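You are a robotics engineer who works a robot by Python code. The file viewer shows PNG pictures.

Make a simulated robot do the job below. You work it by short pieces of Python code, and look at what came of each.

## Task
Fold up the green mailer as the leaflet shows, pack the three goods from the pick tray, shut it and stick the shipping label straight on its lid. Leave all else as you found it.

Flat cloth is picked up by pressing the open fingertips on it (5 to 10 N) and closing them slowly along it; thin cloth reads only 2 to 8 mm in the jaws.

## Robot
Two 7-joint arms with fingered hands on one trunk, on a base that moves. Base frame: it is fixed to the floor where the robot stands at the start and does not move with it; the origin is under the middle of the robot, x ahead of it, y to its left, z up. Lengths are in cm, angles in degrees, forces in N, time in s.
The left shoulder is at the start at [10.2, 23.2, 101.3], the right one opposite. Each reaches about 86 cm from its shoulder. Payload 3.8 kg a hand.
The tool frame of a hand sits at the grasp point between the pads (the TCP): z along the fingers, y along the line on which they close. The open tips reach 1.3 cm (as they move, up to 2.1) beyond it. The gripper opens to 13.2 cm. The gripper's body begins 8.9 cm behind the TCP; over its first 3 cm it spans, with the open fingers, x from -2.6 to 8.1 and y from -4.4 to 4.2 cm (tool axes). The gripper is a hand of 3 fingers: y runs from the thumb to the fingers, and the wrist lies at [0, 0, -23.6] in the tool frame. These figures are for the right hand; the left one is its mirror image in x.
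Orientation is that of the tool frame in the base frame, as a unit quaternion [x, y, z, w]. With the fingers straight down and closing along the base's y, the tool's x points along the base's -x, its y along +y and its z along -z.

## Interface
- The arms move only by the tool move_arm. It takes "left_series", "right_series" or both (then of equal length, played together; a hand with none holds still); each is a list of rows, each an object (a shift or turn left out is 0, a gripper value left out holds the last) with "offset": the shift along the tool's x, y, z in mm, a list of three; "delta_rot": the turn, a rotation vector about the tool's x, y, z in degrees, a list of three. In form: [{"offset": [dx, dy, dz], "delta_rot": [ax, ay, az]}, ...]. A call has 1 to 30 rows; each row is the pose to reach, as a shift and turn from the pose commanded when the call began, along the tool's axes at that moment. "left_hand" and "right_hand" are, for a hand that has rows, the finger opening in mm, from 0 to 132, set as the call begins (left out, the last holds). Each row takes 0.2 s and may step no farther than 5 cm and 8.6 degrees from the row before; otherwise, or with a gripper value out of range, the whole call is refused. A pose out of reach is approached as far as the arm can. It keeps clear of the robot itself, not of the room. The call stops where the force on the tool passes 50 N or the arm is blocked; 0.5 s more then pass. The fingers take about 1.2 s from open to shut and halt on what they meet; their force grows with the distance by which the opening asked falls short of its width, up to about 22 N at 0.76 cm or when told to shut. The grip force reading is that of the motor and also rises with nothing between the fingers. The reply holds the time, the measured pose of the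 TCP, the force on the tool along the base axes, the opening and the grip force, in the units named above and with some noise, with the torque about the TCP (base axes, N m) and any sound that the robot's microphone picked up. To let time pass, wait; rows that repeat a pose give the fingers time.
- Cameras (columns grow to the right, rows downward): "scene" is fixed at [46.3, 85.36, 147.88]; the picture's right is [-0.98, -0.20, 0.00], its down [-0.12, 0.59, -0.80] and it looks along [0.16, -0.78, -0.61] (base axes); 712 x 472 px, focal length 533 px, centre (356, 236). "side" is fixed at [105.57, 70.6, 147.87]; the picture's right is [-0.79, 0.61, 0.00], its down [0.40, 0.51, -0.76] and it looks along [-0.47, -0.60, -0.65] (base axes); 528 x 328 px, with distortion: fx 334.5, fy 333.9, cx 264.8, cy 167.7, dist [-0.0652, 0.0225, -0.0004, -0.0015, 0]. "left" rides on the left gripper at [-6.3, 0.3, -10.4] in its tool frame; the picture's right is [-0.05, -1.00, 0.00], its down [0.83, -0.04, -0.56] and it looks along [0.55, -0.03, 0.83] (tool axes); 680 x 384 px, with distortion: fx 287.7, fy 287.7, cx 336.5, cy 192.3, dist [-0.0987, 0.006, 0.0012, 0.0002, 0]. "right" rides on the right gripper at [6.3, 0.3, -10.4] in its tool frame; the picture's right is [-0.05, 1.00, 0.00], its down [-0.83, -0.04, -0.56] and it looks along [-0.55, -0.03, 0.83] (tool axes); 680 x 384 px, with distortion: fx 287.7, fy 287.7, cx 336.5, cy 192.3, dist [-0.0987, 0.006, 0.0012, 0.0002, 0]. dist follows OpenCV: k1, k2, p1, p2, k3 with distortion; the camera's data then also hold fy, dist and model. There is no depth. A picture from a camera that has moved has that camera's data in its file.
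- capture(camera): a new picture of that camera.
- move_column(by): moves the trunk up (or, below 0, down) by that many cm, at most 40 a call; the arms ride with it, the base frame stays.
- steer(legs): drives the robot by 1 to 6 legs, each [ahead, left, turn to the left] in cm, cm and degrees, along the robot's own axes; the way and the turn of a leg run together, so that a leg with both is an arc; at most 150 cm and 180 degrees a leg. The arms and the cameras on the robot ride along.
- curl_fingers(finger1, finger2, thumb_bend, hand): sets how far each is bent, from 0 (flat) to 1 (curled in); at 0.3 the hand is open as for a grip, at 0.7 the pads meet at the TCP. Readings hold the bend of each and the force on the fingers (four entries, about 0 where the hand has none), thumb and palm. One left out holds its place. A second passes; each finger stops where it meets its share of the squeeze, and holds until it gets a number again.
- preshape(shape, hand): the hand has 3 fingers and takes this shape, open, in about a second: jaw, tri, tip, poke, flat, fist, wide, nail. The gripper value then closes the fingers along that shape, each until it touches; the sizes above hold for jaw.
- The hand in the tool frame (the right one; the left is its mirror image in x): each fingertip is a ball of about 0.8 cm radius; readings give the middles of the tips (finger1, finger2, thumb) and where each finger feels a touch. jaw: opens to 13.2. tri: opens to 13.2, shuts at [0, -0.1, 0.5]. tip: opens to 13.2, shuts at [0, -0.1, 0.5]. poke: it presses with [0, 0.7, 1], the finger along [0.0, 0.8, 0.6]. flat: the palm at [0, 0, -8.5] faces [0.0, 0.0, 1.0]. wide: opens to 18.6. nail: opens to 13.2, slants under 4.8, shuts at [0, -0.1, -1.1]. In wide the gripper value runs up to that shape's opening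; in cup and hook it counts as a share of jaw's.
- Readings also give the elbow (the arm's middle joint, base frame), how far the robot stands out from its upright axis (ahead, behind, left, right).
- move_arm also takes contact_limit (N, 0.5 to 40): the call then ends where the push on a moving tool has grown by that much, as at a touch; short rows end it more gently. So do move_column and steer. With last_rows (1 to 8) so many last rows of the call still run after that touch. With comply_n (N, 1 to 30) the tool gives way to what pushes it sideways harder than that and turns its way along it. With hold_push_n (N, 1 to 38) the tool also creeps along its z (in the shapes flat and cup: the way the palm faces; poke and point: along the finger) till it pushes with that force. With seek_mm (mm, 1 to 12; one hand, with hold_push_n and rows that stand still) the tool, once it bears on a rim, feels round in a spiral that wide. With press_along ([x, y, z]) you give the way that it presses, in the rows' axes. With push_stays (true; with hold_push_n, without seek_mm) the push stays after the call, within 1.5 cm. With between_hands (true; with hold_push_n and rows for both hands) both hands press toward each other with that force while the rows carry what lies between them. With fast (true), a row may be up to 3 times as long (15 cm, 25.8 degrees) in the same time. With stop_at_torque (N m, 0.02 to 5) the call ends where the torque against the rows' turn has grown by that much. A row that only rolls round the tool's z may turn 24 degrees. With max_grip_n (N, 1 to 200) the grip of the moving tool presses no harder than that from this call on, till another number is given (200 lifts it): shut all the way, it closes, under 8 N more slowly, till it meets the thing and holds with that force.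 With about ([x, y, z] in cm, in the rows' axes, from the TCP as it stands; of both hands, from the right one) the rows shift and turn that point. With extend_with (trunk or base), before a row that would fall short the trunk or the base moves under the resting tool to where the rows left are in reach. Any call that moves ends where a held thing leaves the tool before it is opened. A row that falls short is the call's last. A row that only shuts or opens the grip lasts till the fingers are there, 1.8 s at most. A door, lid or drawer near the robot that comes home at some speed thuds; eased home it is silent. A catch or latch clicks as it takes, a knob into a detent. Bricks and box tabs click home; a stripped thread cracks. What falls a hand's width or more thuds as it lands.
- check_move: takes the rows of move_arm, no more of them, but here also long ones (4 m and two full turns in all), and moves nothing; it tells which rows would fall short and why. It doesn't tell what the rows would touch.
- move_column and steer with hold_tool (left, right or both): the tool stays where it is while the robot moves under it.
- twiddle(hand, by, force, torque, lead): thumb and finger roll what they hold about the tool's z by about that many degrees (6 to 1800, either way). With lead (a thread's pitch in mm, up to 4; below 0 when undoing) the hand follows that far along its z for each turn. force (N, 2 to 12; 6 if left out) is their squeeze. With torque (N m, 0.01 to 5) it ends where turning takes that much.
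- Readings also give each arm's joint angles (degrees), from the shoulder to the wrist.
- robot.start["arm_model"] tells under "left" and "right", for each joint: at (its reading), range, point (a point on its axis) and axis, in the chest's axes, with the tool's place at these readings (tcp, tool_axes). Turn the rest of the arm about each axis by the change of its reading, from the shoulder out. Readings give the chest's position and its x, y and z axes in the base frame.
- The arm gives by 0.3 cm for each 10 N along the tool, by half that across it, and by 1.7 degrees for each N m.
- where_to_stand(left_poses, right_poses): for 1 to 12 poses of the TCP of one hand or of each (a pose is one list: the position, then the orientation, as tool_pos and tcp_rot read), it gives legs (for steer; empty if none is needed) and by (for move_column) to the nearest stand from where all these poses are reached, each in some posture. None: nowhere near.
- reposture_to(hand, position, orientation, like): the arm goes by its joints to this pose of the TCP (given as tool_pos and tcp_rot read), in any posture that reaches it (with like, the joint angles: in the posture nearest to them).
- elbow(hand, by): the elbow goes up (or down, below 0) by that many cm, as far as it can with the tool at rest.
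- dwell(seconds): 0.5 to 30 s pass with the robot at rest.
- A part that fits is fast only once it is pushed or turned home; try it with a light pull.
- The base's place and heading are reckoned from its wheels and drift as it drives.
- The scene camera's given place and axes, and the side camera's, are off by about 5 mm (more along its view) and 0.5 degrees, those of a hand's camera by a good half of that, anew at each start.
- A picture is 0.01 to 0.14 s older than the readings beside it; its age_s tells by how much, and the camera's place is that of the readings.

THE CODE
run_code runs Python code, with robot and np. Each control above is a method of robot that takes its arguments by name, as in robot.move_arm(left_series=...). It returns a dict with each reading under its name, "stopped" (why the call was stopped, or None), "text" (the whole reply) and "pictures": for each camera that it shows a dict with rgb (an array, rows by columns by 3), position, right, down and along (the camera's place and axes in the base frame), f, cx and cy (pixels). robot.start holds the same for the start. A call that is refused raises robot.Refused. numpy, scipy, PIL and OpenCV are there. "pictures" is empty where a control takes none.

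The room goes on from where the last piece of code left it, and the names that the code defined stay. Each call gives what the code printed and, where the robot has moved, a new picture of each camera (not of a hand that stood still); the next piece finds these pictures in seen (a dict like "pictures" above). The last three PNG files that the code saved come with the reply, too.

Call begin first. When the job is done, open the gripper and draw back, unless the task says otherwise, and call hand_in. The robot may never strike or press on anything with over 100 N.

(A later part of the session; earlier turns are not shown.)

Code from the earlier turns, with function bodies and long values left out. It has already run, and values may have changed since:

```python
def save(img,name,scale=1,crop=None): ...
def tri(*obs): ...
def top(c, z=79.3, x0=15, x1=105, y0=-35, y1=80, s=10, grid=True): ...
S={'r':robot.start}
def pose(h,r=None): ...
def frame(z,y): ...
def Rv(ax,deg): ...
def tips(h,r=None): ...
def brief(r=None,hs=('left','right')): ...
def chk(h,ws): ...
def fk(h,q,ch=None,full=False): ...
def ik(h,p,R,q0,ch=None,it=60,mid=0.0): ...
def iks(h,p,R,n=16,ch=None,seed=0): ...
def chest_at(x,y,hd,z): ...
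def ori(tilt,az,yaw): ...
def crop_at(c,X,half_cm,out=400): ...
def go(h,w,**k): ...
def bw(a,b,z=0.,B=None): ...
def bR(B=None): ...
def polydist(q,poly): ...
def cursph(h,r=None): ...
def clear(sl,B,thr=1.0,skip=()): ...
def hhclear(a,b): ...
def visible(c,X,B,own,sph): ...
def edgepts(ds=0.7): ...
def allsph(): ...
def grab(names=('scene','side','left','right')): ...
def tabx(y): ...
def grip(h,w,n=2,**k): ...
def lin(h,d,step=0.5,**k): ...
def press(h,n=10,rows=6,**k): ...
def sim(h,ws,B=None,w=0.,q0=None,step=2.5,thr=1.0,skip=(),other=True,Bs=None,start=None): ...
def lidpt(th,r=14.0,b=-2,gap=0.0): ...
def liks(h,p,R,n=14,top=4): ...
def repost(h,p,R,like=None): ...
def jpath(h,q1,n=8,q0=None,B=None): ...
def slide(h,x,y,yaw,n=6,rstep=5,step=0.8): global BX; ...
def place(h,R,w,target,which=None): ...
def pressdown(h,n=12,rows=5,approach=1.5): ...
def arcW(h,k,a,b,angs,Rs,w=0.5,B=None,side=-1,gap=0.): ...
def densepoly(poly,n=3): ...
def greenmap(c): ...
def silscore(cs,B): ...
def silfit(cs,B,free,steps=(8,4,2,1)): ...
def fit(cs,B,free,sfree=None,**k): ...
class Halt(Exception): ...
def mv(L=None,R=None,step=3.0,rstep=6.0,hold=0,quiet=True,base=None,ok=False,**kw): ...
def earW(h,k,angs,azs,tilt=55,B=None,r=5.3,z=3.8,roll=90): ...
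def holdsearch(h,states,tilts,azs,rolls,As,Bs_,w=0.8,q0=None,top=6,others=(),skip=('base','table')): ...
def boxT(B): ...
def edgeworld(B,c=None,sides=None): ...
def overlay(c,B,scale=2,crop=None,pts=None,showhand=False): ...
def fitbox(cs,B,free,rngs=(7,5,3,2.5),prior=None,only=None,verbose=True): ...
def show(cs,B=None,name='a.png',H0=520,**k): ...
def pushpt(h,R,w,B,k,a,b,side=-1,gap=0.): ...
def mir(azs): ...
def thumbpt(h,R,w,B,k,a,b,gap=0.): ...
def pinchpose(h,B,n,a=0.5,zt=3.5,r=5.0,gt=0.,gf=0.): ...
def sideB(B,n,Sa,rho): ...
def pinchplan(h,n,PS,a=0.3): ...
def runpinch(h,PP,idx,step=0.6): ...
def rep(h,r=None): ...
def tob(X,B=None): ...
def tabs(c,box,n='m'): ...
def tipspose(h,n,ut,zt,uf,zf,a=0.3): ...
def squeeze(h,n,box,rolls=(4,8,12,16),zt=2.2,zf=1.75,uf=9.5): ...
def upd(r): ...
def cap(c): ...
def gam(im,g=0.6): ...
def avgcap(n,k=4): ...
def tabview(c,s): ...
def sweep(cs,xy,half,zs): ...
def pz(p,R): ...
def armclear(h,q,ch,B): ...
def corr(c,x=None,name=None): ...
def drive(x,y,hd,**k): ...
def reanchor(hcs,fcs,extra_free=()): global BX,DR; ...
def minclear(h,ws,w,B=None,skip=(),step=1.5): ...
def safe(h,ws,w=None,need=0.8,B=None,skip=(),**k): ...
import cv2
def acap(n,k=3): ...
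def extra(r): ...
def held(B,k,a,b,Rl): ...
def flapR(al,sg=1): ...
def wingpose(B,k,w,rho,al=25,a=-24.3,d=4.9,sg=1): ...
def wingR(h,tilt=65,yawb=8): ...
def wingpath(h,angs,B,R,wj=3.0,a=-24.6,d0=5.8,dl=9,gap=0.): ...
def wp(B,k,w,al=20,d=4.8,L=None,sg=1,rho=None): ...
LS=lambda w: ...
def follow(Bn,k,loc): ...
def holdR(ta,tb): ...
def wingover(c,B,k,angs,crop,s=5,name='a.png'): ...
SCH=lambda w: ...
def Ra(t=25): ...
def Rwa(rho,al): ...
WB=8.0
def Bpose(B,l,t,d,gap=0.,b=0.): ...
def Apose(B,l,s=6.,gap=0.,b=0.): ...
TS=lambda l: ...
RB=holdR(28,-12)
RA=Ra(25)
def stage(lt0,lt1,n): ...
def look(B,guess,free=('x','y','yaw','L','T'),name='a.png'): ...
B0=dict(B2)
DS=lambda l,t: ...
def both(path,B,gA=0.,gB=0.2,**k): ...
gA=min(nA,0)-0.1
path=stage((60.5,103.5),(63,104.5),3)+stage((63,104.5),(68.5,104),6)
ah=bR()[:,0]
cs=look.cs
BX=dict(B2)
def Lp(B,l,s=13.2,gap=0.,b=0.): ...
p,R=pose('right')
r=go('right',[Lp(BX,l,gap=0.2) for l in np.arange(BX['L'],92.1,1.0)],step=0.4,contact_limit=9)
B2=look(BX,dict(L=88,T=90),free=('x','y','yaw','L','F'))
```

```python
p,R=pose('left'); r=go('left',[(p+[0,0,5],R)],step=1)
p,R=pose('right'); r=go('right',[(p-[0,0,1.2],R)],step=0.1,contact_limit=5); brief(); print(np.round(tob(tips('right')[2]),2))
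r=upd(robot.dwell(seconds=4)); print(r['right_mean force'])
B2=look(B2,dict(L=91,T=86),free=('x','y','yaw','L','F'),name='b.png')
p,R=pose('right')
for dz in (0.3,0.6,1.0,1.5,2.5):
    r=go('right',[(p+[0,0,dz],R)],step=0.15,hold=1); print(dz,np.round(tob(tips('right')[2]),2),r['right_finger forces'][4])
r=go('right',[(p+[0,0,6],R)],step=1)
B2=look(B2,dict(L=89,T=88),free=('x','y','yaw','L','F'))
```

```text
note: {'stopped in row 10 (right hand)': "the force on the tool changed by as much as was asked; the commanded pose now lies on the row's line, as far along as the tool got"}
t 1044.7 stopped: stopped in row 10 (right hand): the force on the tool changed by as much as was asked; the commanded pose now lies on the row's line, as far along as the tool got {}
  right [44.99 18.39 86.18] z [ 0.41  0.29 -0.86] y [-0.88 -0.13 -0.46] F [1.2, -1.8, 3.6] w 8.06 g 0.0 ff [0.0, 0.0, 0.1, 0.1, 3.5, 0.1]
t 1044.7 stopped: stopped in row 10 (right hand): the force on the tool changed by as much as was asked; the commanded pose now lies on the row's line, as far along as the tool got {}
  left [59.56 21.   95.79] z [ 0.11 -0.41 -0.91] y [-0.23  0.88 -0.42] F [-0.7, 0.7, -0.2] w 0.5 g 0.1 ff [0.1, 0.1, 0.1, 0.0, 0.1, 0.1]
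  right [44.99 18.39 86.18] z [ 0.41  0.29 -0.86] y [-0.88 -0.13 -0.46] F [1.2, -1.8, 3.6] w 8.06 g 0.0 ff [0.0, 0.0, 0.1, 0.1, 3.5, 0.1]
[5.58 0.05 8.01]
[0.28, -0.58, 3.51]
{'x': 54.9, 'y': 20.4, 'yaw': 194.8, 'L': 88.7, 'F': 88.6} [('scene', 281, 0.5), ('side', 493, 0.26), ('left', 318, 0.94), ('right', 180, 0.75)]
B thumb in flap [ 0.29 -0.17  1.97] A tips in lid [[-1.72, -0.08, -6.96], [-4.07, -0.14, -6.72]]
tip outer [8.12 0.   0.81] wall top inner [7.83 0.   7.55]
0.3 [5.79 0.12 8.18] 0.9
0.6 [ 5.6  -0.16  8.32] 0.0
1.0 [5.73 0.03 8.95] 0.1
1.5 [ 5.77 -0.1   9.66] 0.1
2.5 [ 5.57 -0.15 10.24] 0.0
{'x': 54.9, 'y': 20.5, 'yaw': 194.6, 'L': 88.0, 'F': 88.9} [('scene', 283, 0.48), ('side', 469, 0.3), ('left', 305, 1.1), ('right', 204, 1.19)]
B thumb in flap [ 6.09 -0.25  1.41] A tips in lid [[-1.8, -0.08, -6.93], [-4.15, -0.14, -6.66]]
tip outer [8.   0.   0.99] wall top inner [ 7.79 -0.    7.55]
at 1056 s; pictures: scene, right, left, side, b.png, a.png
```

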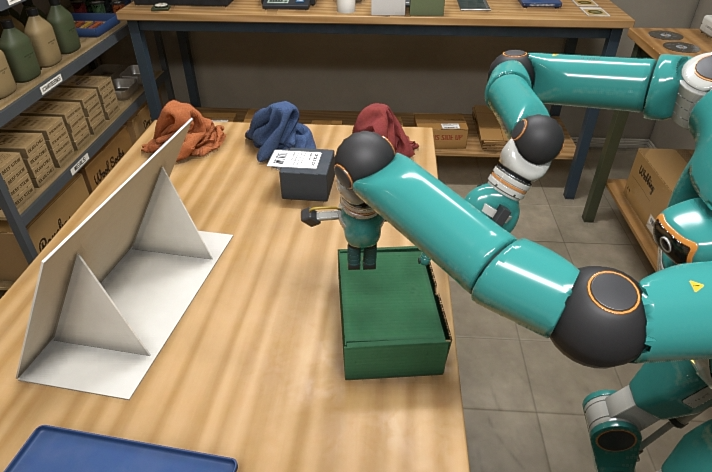

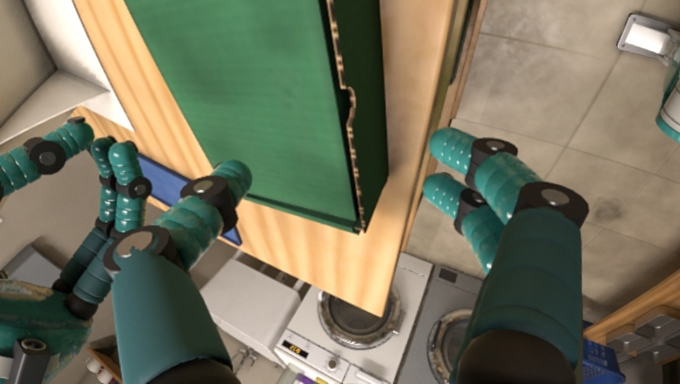

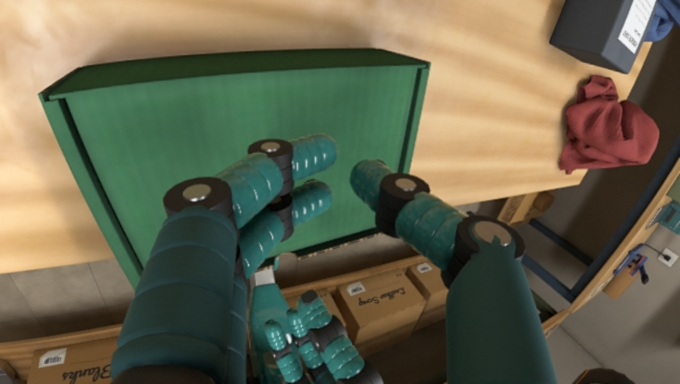

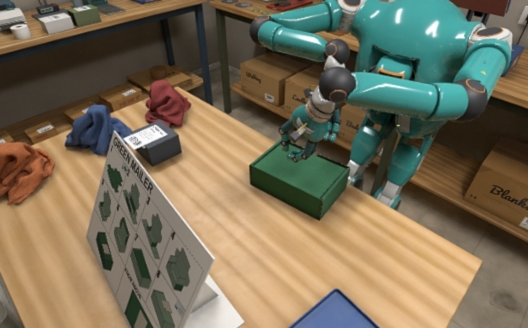

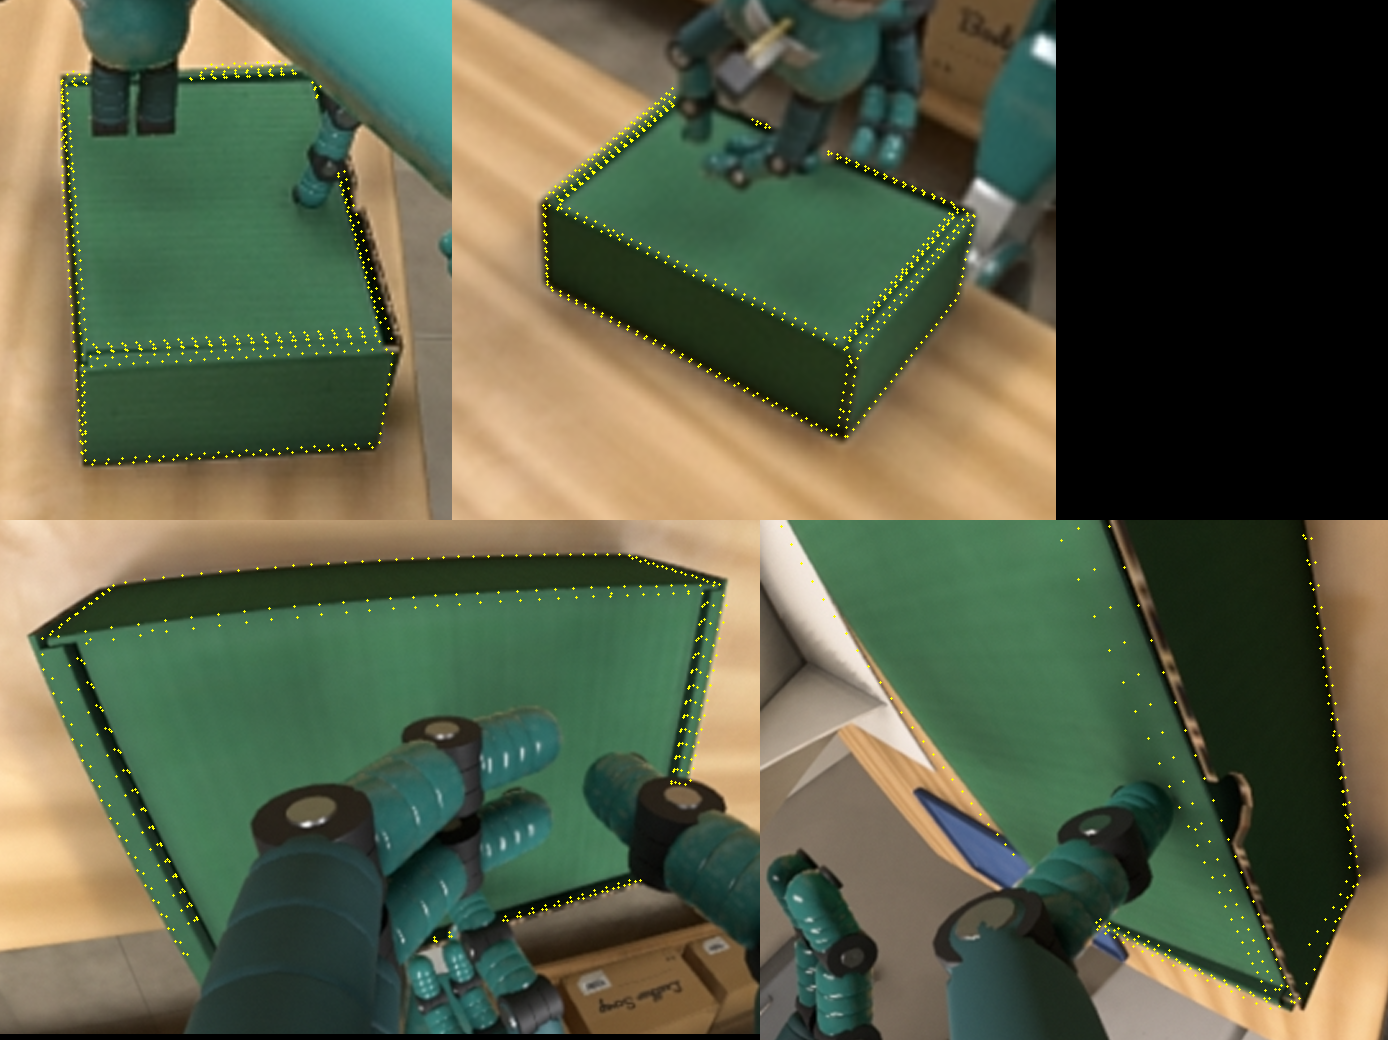

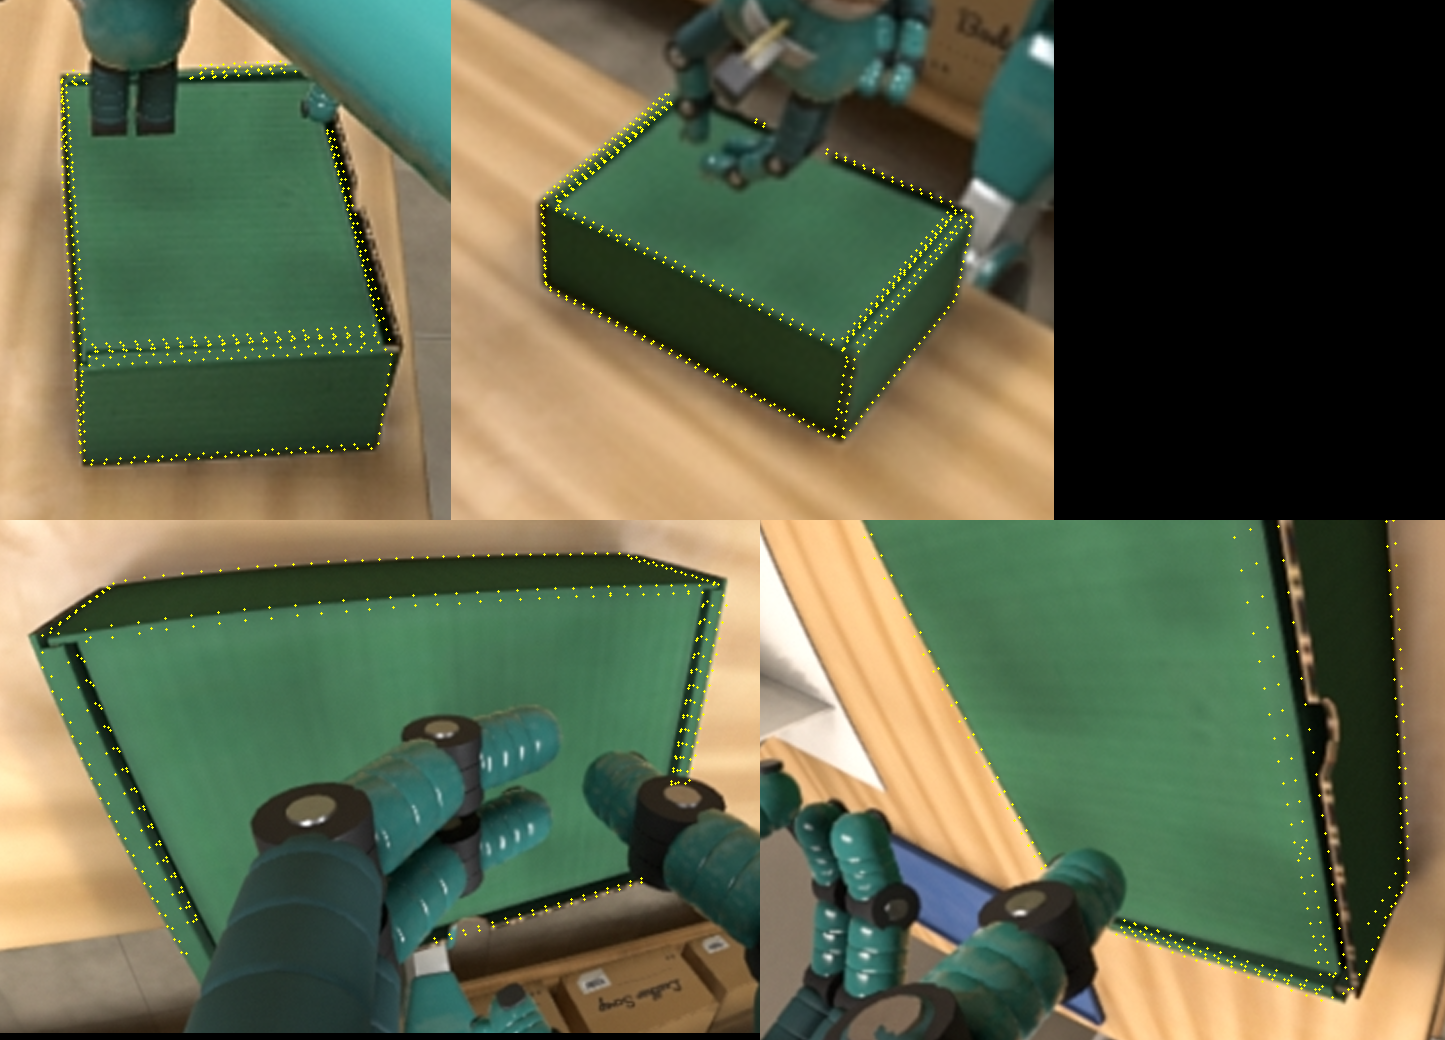

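```python
BX=dict(B2,L=92.,T=86.,B=91.,F=87.)
r=safe('left',[(bw(-2,-12,20),RA),(bw(4,-26,20),Ra(25))],need=2,step=2)
ws=[(bw(8,10,20),holdR(20,-12)),(np.array([56,-12,100]),ori(15,0,130)),(np.array([68,-19,99]),ori(30,0,90))]
sim('right',ws,w=8); print(chk('right',ws)[:200])
ws2=[(bw(8,10,20),holdR(20,-12)),(np.array([56,-12,100]),ori(15,0,220)),(np.array([68,-19,99]),ori(30,0,270))]
sim('right',ws2,w=8); print(chk('right',ws2)[:200])
sc=acap('scene',3); sd=acap('side',4)
save(np.hstack([crop_at(sc,np.array([79,-19,87]),12,640),crop_at(sd,np.array([79,-19,87]),12,640)]),'a.png')
```

```text
0 [ 49.7   8.8 100.1] err 0.0 margin 22 [103  67 -65 113 -92  76  66] {} 
1 [ 56 -12 100] err 0.0 margin 30 [105  83 -75 100 -88  81  99] {} 
2 [ 68 -19  99] err 0.0 margin 36 [100  80 -75  81 -97  64 125] {} 
every row is in reach
right fingertips at the last pose, as now bent (base frame): [[67.2, -14.4, 98.0], [69.3, -14.4, 99.2], [68.2, -24.1, 98.7]]
0 [ 49.7   8.8 100.1] err 0.0 margin 22 [103  67 -65 113 -92  76  66] {} 
1 [ 56 -12 100] err 0.0 margin 32 [105  83 -75 100 -88  81   9] {} 
2 [ 68 -19  99] err 0.0 margin 35 [101  80 -77  81 -96  63 -55] {} 
every row is in reach
right fingertips at the last pose, as now bent (base frame): [[69.3, -24.0, 99.2], [67.2, -24.0, 98.0], [68.2, -14.3, 98.7]]
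at 1059 s; pictures: scene, left, side, a.png
```

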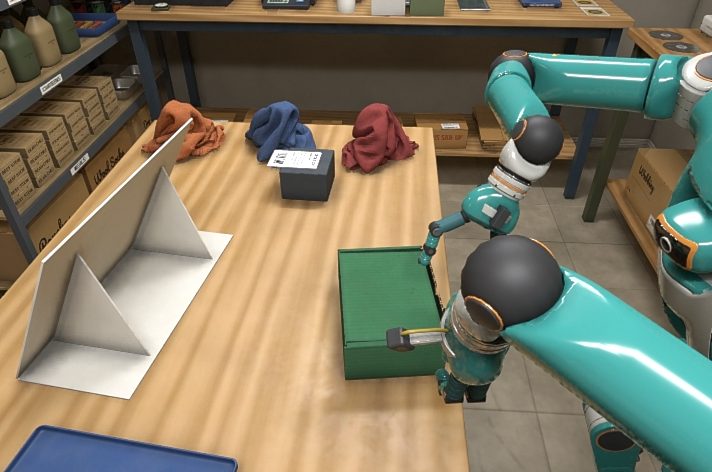

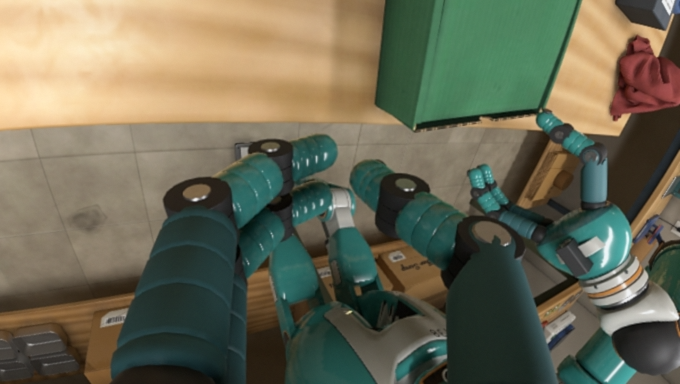

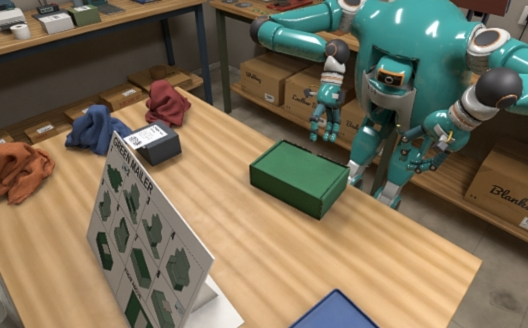

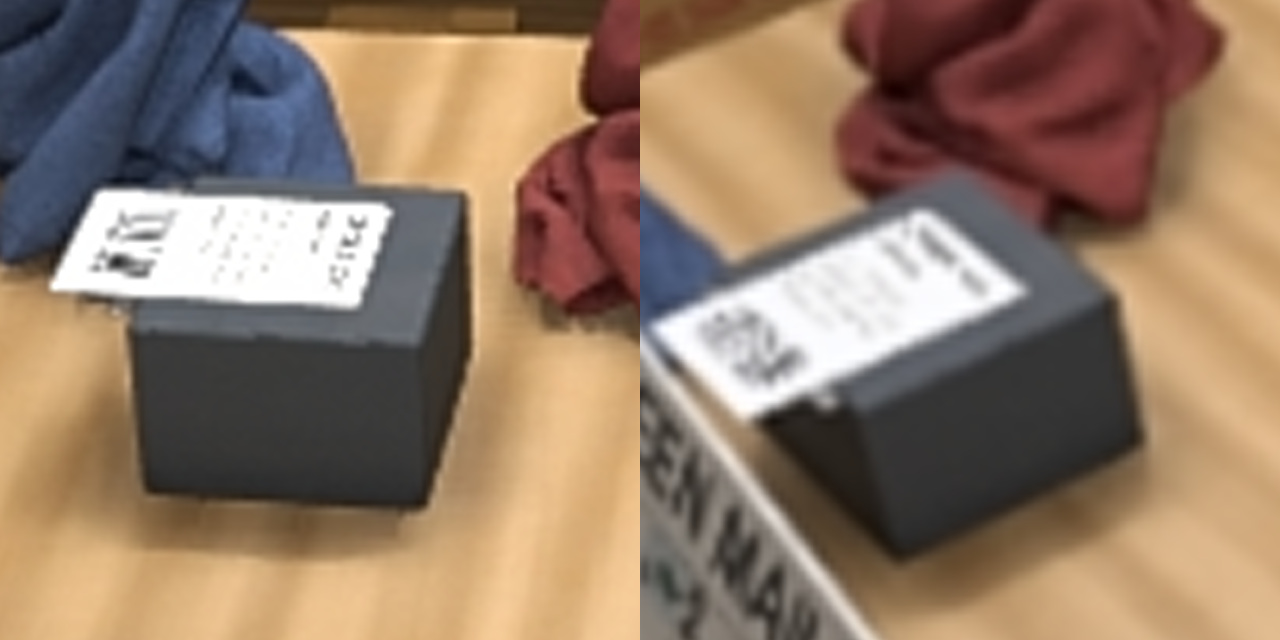

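```python
r=safe('right',[(bw(9,6,21),holdR(20,-12)),(np.array([42,-6,103]),ori(15,0,215))],need=2,step=2)
r=safe('left',[(bw(8,-28,23),ori(15,0,140))],need=2,step=2)
r=drive(13,0,3); brief()
ws=[(np.array([72,-20,100]),ori(10,0,270))]
print(chk('right',ws)[:80]); r=safe('right',ws,w=9,need=2,step=2,hold=2)
c=acap('right',3); L1=c; save(c['rgb'],'a.png',2)
```

```text
base [12.61, -0.19, 2.8] None {}
t 1068.0 stopped: None {}
  left [ 57.15  29.27 103.27] z [ 0.26 -0.02 -0.96] y [-0.69  0.69 -0.2 ] F [1.2, -0.3, -0.3] w 0.5 g 0.1 ff [0.0, 0.0, 0.1, 0.0, 0.1, 0.1]
  right [ 55.82 -22.43 103.02] z [ 0.26 -0.02 -0.97] y [-0.83 -0.52 -0.21] F [0.0, -0.2, 0.9] w 7.95 g 0.0 ff [0.0, 0.1, 0.1, 0.0, 0.0, 0.0]
every row is in reach
right fingertips at the last pose, as now bent (base frame
at 1071 s; pictures: scene, right, left, side, a.png
```

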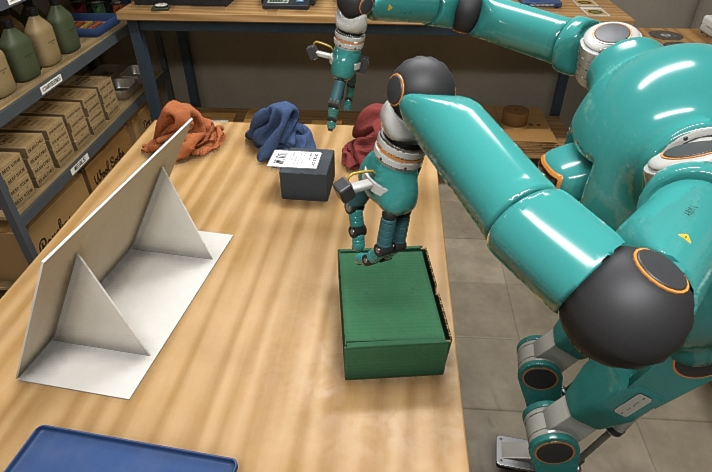

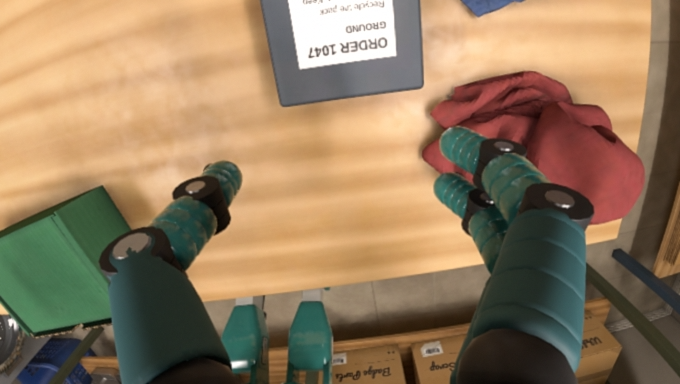

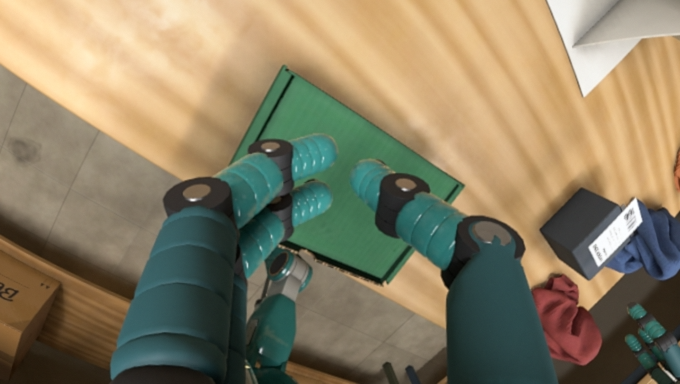

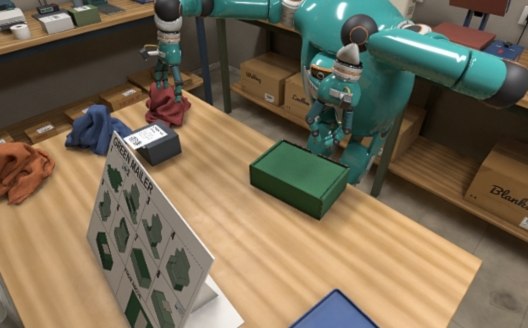

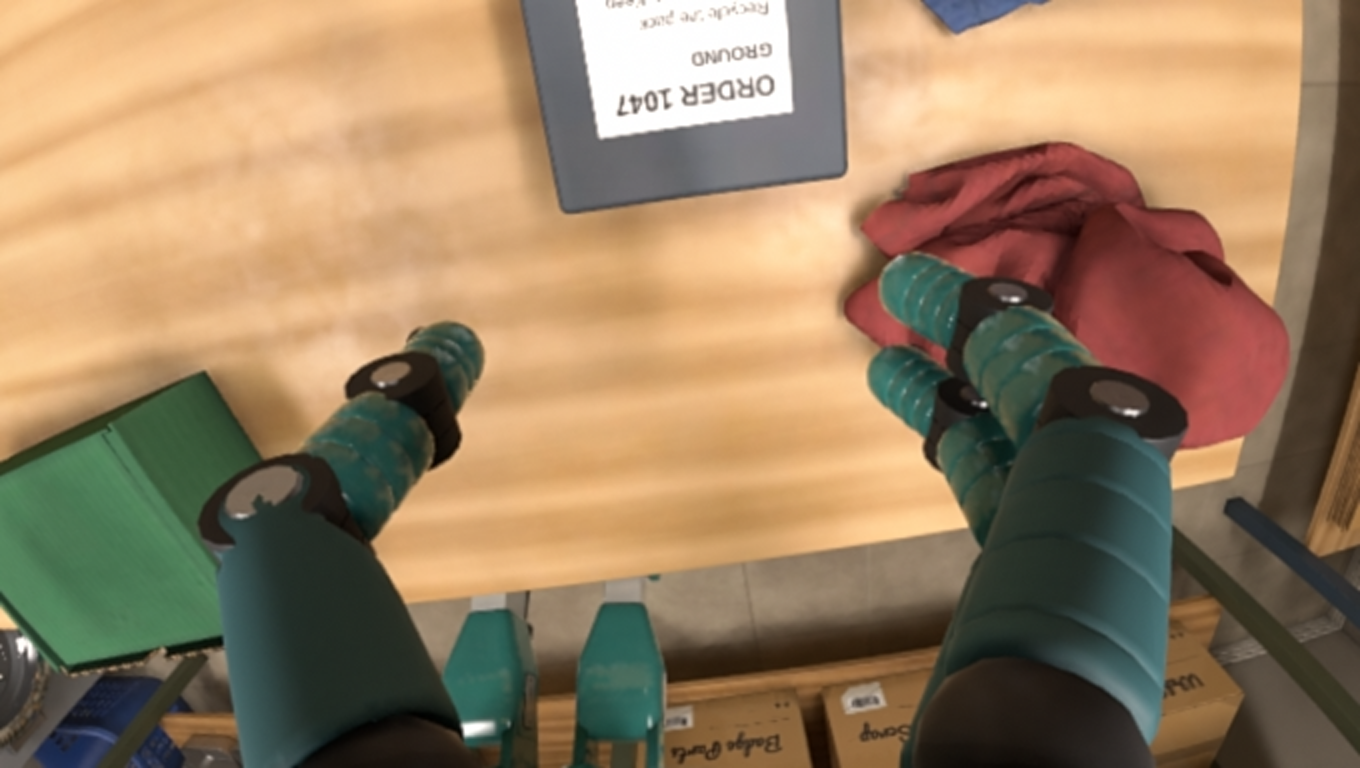

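```python
views=[]
for P_,R_ in [(np.array([80,-19,95]),ori(22,0,270)),(np.array([90,-17,95]),ori(25,0,270))]:
    print(chk('right',[(P_,R_)])[:80]); r=safe('right',[(P_,R_)],w=9,need=2,step=2,hold=2); views.append(acap('right',3))
save(np.vstack([cv2.resize(v['rgb'],None,fx=1.6,fy=1.6) for v in views]),'a.png')
save(np.hstack([top(views[0],z,71,91,-28,-11,36) for z in (87.5,88.5)]),'b.png')
```

```text
every row is in reach
right fingertips at the last pose, as now bent (base frame
every row is in reach
right fingertips at the last pose, as now bent (base frame
at 1074 s; pictures: scene, right, side, a.png, b.png
```

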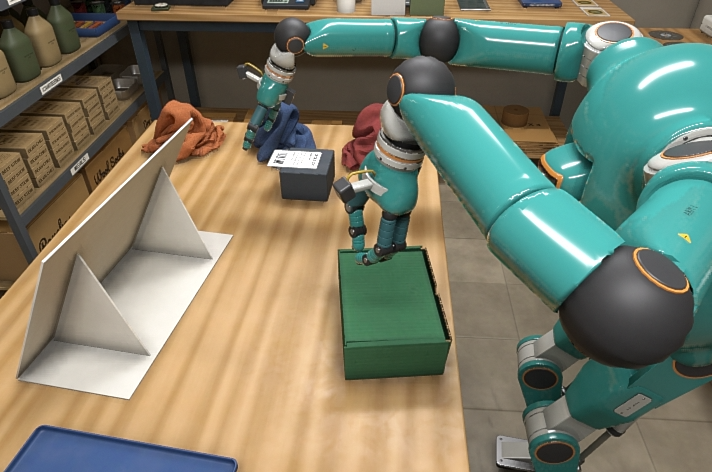

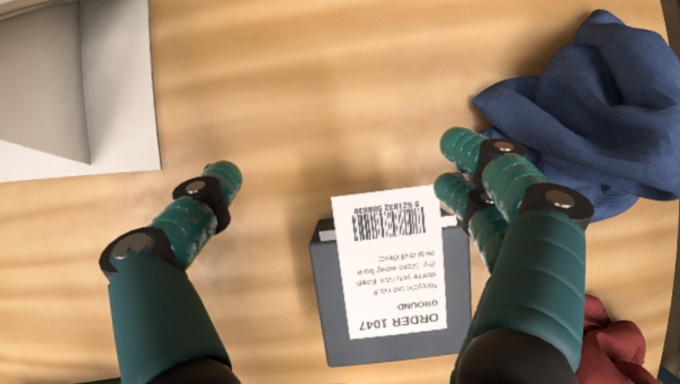

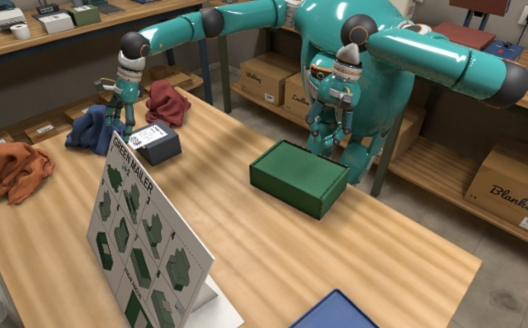

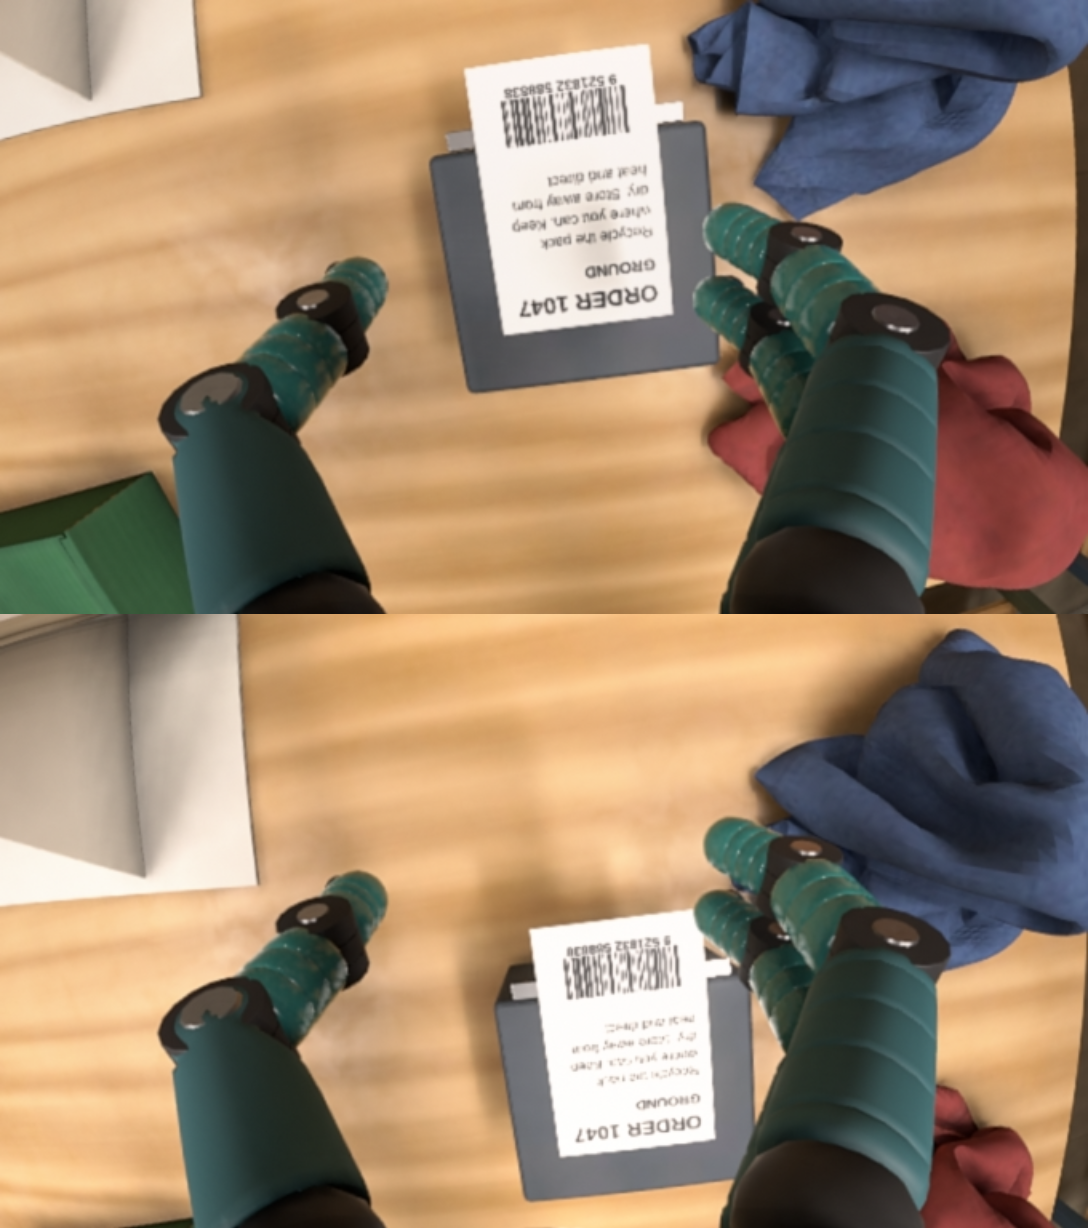

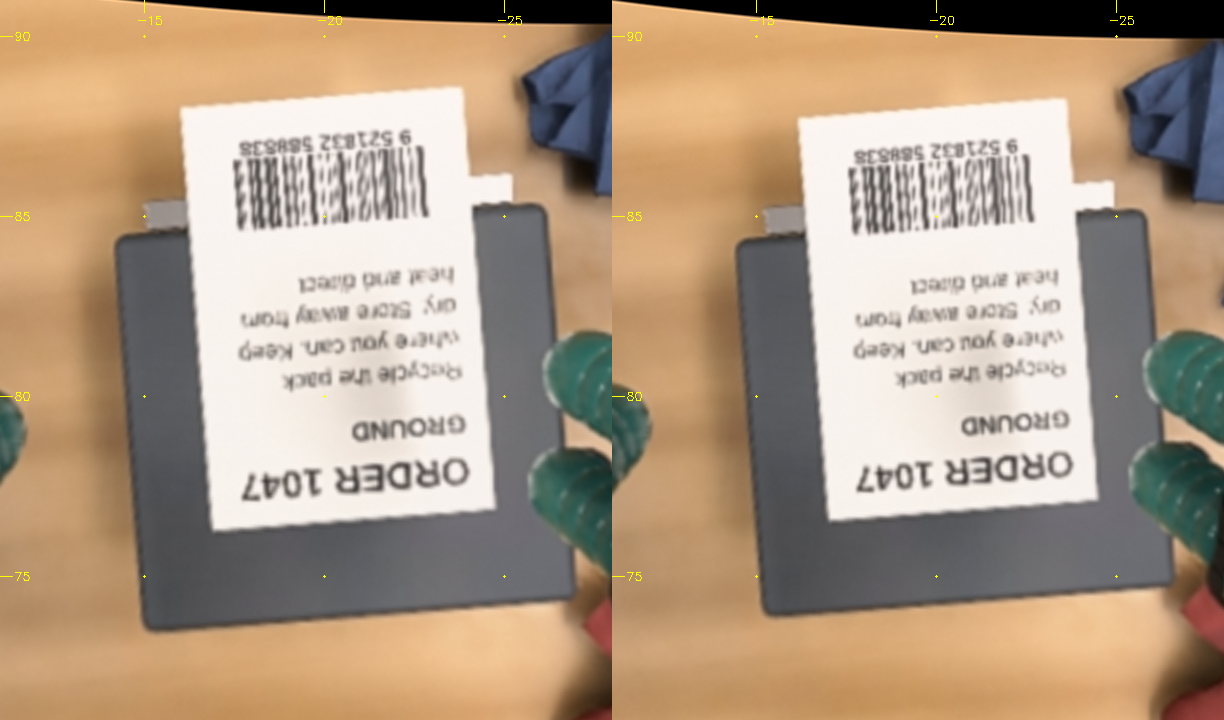

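```python
V0,V1=views
s=lambda u,v,dy=0: ((u+.5)/1.6-.5,(v-dy+.5)/1.6-.5)
pts={'lab far L':[(V0,s(465,68)),(V1,s(530,929,614))],'lab near R':[(V0,s(672,316)),(V1,s(715,1139,614)),(L1,(396,56))],'lab near L':[(V0,s(503,335)),(V1,s(560,1157,614)),(L1,(299.5,69))],
'blk near L':[(V0,s(469,392)),(V1,s(527,1201,614)),(L1,(281.5,107))],'blk far L':[(V0,s(429,157)),(V1,s(495,1003,614))],'bar L':[(V0,s(446,133)),(V1,s(510,984,614))],'bar R':[(V0,s(683,102)),(V1,s(731,959,614))]}
for k,o in pts.items(): print(k,tri(*o))
sc=acap('scene',3); cl=acap('left',3)
save(np.hstack([gam(crop_at(cl,np.array([82,-19,86]),10,700),0.6),gam(crop_at(V1,np.array([86,-19,86]),9,700),0.6)]),'a.png')
```

```text
lab far L (array([ 87.84, -16.12,  88.15]), [0.04, 0.04])
lab near R (array([ 77.06, -24.51,  88.42]), [0.05, 0.05, 0.02])
lab near L (array([ 76.53, -16.98,  88.47]), [0.02, 0.02, 0.01])
blk near L (array([ 73.69, -15.15,  88.12]), [0.06, 0.03, 0.03])
blk far L (array([ 84.39, -14.29,  87.96]), [0.03, 0.03])
bar L (array([ 85.31, -15.08,  88.03]), [0.06, 0.06])
bar R (array([ 86.03, -25.09,  88.14]), [0.03, 0.03])
at 1074 s; pictures: a.png
```

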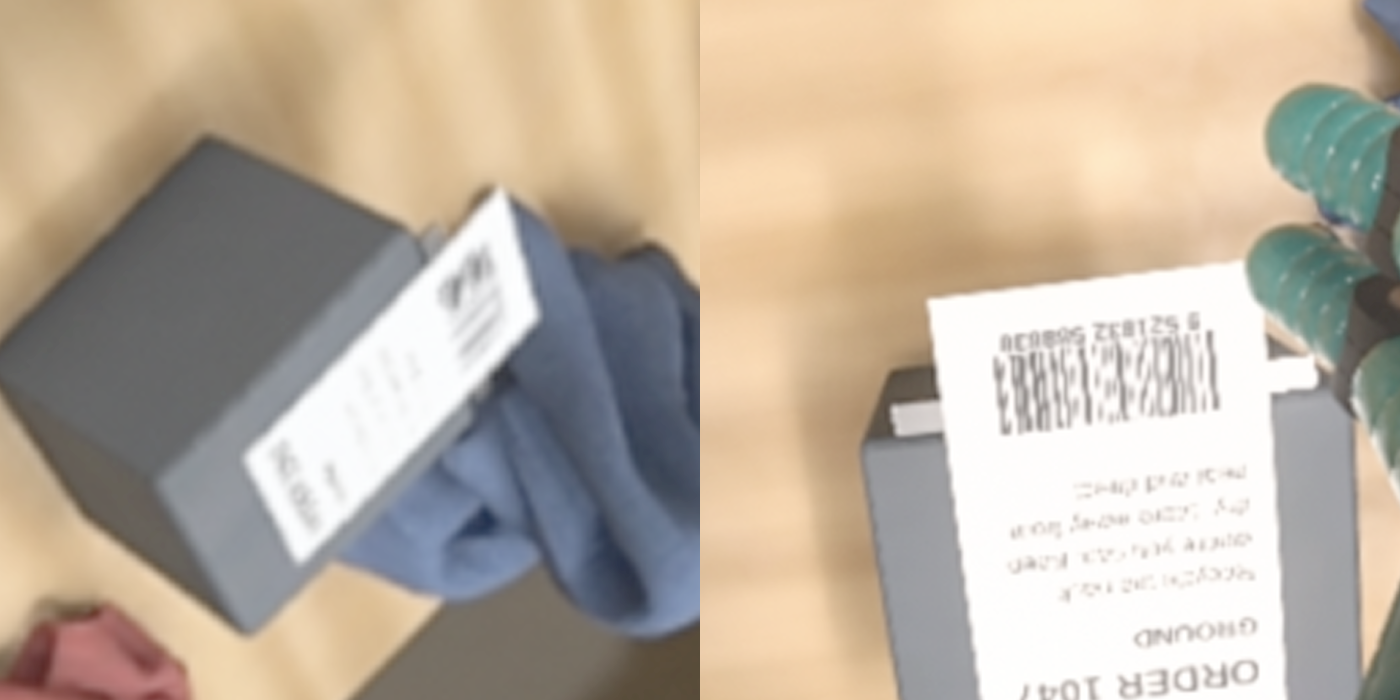

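```python
LB=dict(o=np.array([87.84,-16.12,88.3]),az=4.3)   # far-left corner, azimuth of long axis
def lw(u,v,z=0.,Lb=None):
    Lb=Lb or LB; Rz=Rv([0,0,1],Lb['az']); return Lb['o']+Rz@np.array([-u,-v,z])   # u from the free end, v from the left edge
def Rlab(extra=6.,Lb=None):
    Lb=Lb or LB; return frame(Rv([0,0,1],Lb['az']+extra)@np.array([0,-1.,0]),[0,0,1])
Pp=lw(1.4,1.3); Rp_=Rlab(); print(Pp,np.round(Rp_,2), Pp-Rp_[:,2]*23.6)
for st in [(12.6,-0.2,-30),(12.6,-0.2,-40),(13,5,-35),(13,8,-45),(14,0,-50)]:
    for zc in (112.3,105):
        ch=chest_at(*st,zc); out=[]
        for q0 in ([80,70,-60,70,-40,50,-100],[80,70,-60,70,-40,50,80]):
            q,e,m=ik('left',Pp,Rp_,np.array(q0,float),ch,mid=0.4); out.append((round(float(e),2),int(m),np.round(q).astype(int).tolist(),np.round(fk('left',q,ch,True)[2][3]).tolist()))
        print(st,zc,out[0],out[1][:2])
print(S['r']['left_joint angles'])
```

```text
[ 86.54 -17.52  88.3 ] [[ 0.98  0.    0.18]
 [ 0.18  0.   -0.98]
 [-0.    1.    0.  ]] [82.32  5.7  88.3 ]
(12.6, -0.2, -30) 112.3 (46.53, 0, [57, 20, 26, 55, -90, 65, -172], [53.0, 13.0, 89.0]) (0.0, 51)
(12.6, -0.2, -30) 105 (37.68, 0, [60, 26, 21, 72, -90, 62, -172], [54.0, 15.0, 81.0]) (0.0, 69)
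(12.6, -0.2, -40) 112.3 (43.67, 0, [46, 24, 35, 68, -90, 67, -172], [53.0, 12.0, 86.0]) (0.0, 63)
(12.6, -0.2, -40) 105 (35.65, 0, [49, 30, 33, 82, -90, 64, -172], [55.0, 14.0, 79.0]) (0.0, 63)
(13, 5, -35) 112.3 (45.46, 0, [55, 20, 25, 59, -90, 60, -172], [54.0, 15.0, 88.0]) (0.0, 54)
(13, 5, -35) 105 (36.37, 0, [58, 28, 19, 75, -90, 56, -172], [56.0, 18.0, 81.0]) (0.0, 69)
(13, 8, -45) 112.3 (43.16, 0, [46, 24, 31, 68, -90, 58, -172], [54.0, 16.0, 86.0]) (0.0, 64)
(13, 8, -45) 105 (0.0, 25, [69, 83, -64, 82, -128, -31, -147], [67.0, 28.0, 101.0]) (0.0, 62)
(14, 0, -50) 112.3 (0.0, 23, [36, 83, -49, 79, -131, -43, -148], [66.0, 24.0, 106.0]) (0.0, 66)
(14, 0, -50) 105 (0.0, 19, [44, 100, -53, 92, -117, -45, -153], [67.0, 23.0, 107.0]) (0.0, 54)
[88.1, 85.3, -45.4, 120.6, -86.1, 92.8, 11.3]
at 1074 s; pictures: none, as the robot has not moved
```

```python
ST=(13,3,-35); ch=chest_at(*ST,107)
sol=iks('left',Pp,Rp_,n=24,ch=ch)
for o in sol[:8]: print(np.round(o[0]).astype(int).tolist(),round(o[1]),np.round(o[2]))
q,e,m=ik('left',Pp,Rp_,np.array([80,70,-60,70,-40,50,80.]),ch,mid=0.4); print(np.round(q),m,np.round(fk('left',q,ch,True)[2][3]))
# placing pose from a frontal stance
def Rplace(th):
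    Rb_=bR(); return Rv(Rb_[:,0],-th)@Rv([0,0,1],BX['yaw']-180-LB['az'])@Rp_
Rq=Rplace(28); print(np.round(Rq,2)); Pq=bw(-4.3,0.2,10.6)
for st in [(-2.5,13.3,6.6),(3,10,10),(5,5,14),(3,14,0)]:
    ch=chest_at(*st,107); q2,e,m=ik('left',Pq,Rq,q,ch,mid=0.4); print(st,np.round(q2),round(e,2),round(m))
```

```text
[73, 70, -65, 73, 33, 33, 47] 71 [ 64.  26. 100.]
[63, 65, -43, 72, 5, 30, 66] 70 [62. 27. 95.]
[54, 52, -16, 72, -39, 34, 94] 70 [60. 25. 89.]
[89, 72, -92, 73, 57, 40, 34] 55 [ 65.  25. 104.]
[54, 30, 17, 72, -83, 55, 110] 53 [56. 18. 83.]
[55, 29, 19, 72, 94, -57, -70] 52 [55. 17. 82.]
[83, 72, -82, 73, -131, -38, -142] 30 [ 65.  25. 103.]
[73, 6, 64, 73, 55, -88, -79] 27 [53.  3. 85.]
[ 60.  62. -36.  72.  -7.  30.  73.] 70.03545175724585 [62. 27. 94.]
[[ 0.94  0.12  0.32]
 [ 0.34 -0.45 -0.82]
 [ 0.05  0.88 -0.47]]
(-2.5, 13.3, 6.6) [108.  62. -88.  89. -28.  27. 110.] 0.0 55
(3, 10, 10) [106.  68. -87.  99. -30.  25. 110.] 0.0 45
(5, 5, 14) [102.  69. -81.  97. -31.  32. 108.] 0.0 47
(3, 14, 0) [109.  79. -94. 110. -28.  15. 112.] 0.0 34
at 1074 s; pictures: none, as the robot has not moved
```

```python
cs=grab()
save(cs[0]['rgb'],'a.png',2); save(cs[1]['rgb'],'b.png',2); save(np.vstack([cs[2]['rgb'],cs[3]['rgb']]),'c.png',1.5)
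print(S['r']['text'])
```

```text
t: 1073.8
left_tool_pos: [57.12, 29.24, 103.3]
left_tcp_rot: [-0.388, 0.912, -0.059, 0.119]
left_force: [0.0, -0.2, -0.4]
left_mean force: [0.31, -0.01, -0.56]
left_ft_torque: [-0.05, -0.01, -0.02]
left_width: 0.5
left_grip_force: 0.0
left_shape: jaw
left_bend: [0.69, 0.68, 0.69]
left_finger forces: [0.1, 0.1, 0.0, 0.0, 0.0, 0.0]
left_fingertips: [[-1.22, 1.02, 0.49], [1.13, 1.17, 0.68], [-0.04, -1.15, 0.39]]
left_joint angles: [88.1, 85.3, -45.4, 120.6, -86.1, 92.8, 11.3]
left_elbow: [32.93, 52.27, 119.03]
right_tool_pos: [90.17, -17.02, 95.05]
right_tcp_rot: [0.976, 0.001, 0.219, -0.003]
right_force: [-0.1, 0.8, -0.2]
right_mean force: [0.3, 0.18, -0.11]
right_ft_torque: [0.0, -0.02, 0.01]
right_width: 8.58
right_grip_force: 0.1
right_shape: jaw
right_bend: [0.43, 0.43, 0.45]
right_finger forces: [0.0, 0.0, 0.1, 0.1, 0.0, 0.1]
right_fingertips: [[1.22, 5.32, 0.55], [-1.18, 5.33, 0.49], [0.0, -5.36, 0.42]]
right_joint angles: [102.6, 37.6, -63.6, 39.6, -108.4, 72.0, -62.4]
right_elbow: [52.02, -27.67, 114.44]
right joints allow a turn about the tool's z of: [240.0, -110.0]
trunk travel left (down, up): [-43.1, 5.1]
robot x, y, heading: [12.61, -0.2, 2.8]
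stands out: [79.4, 28.0, 57.7, 36.4]
chest position: [14.41, 0.13, 113.41]
chest axes: [[0.9445, 0.0471, -0.3251], [-0.0498, 0.9988, 0.0002], [0.3248, 0.016, 0.9457]]
stops so far: 1
at 1074 s; pictures: a.png, b.png, c.png
```

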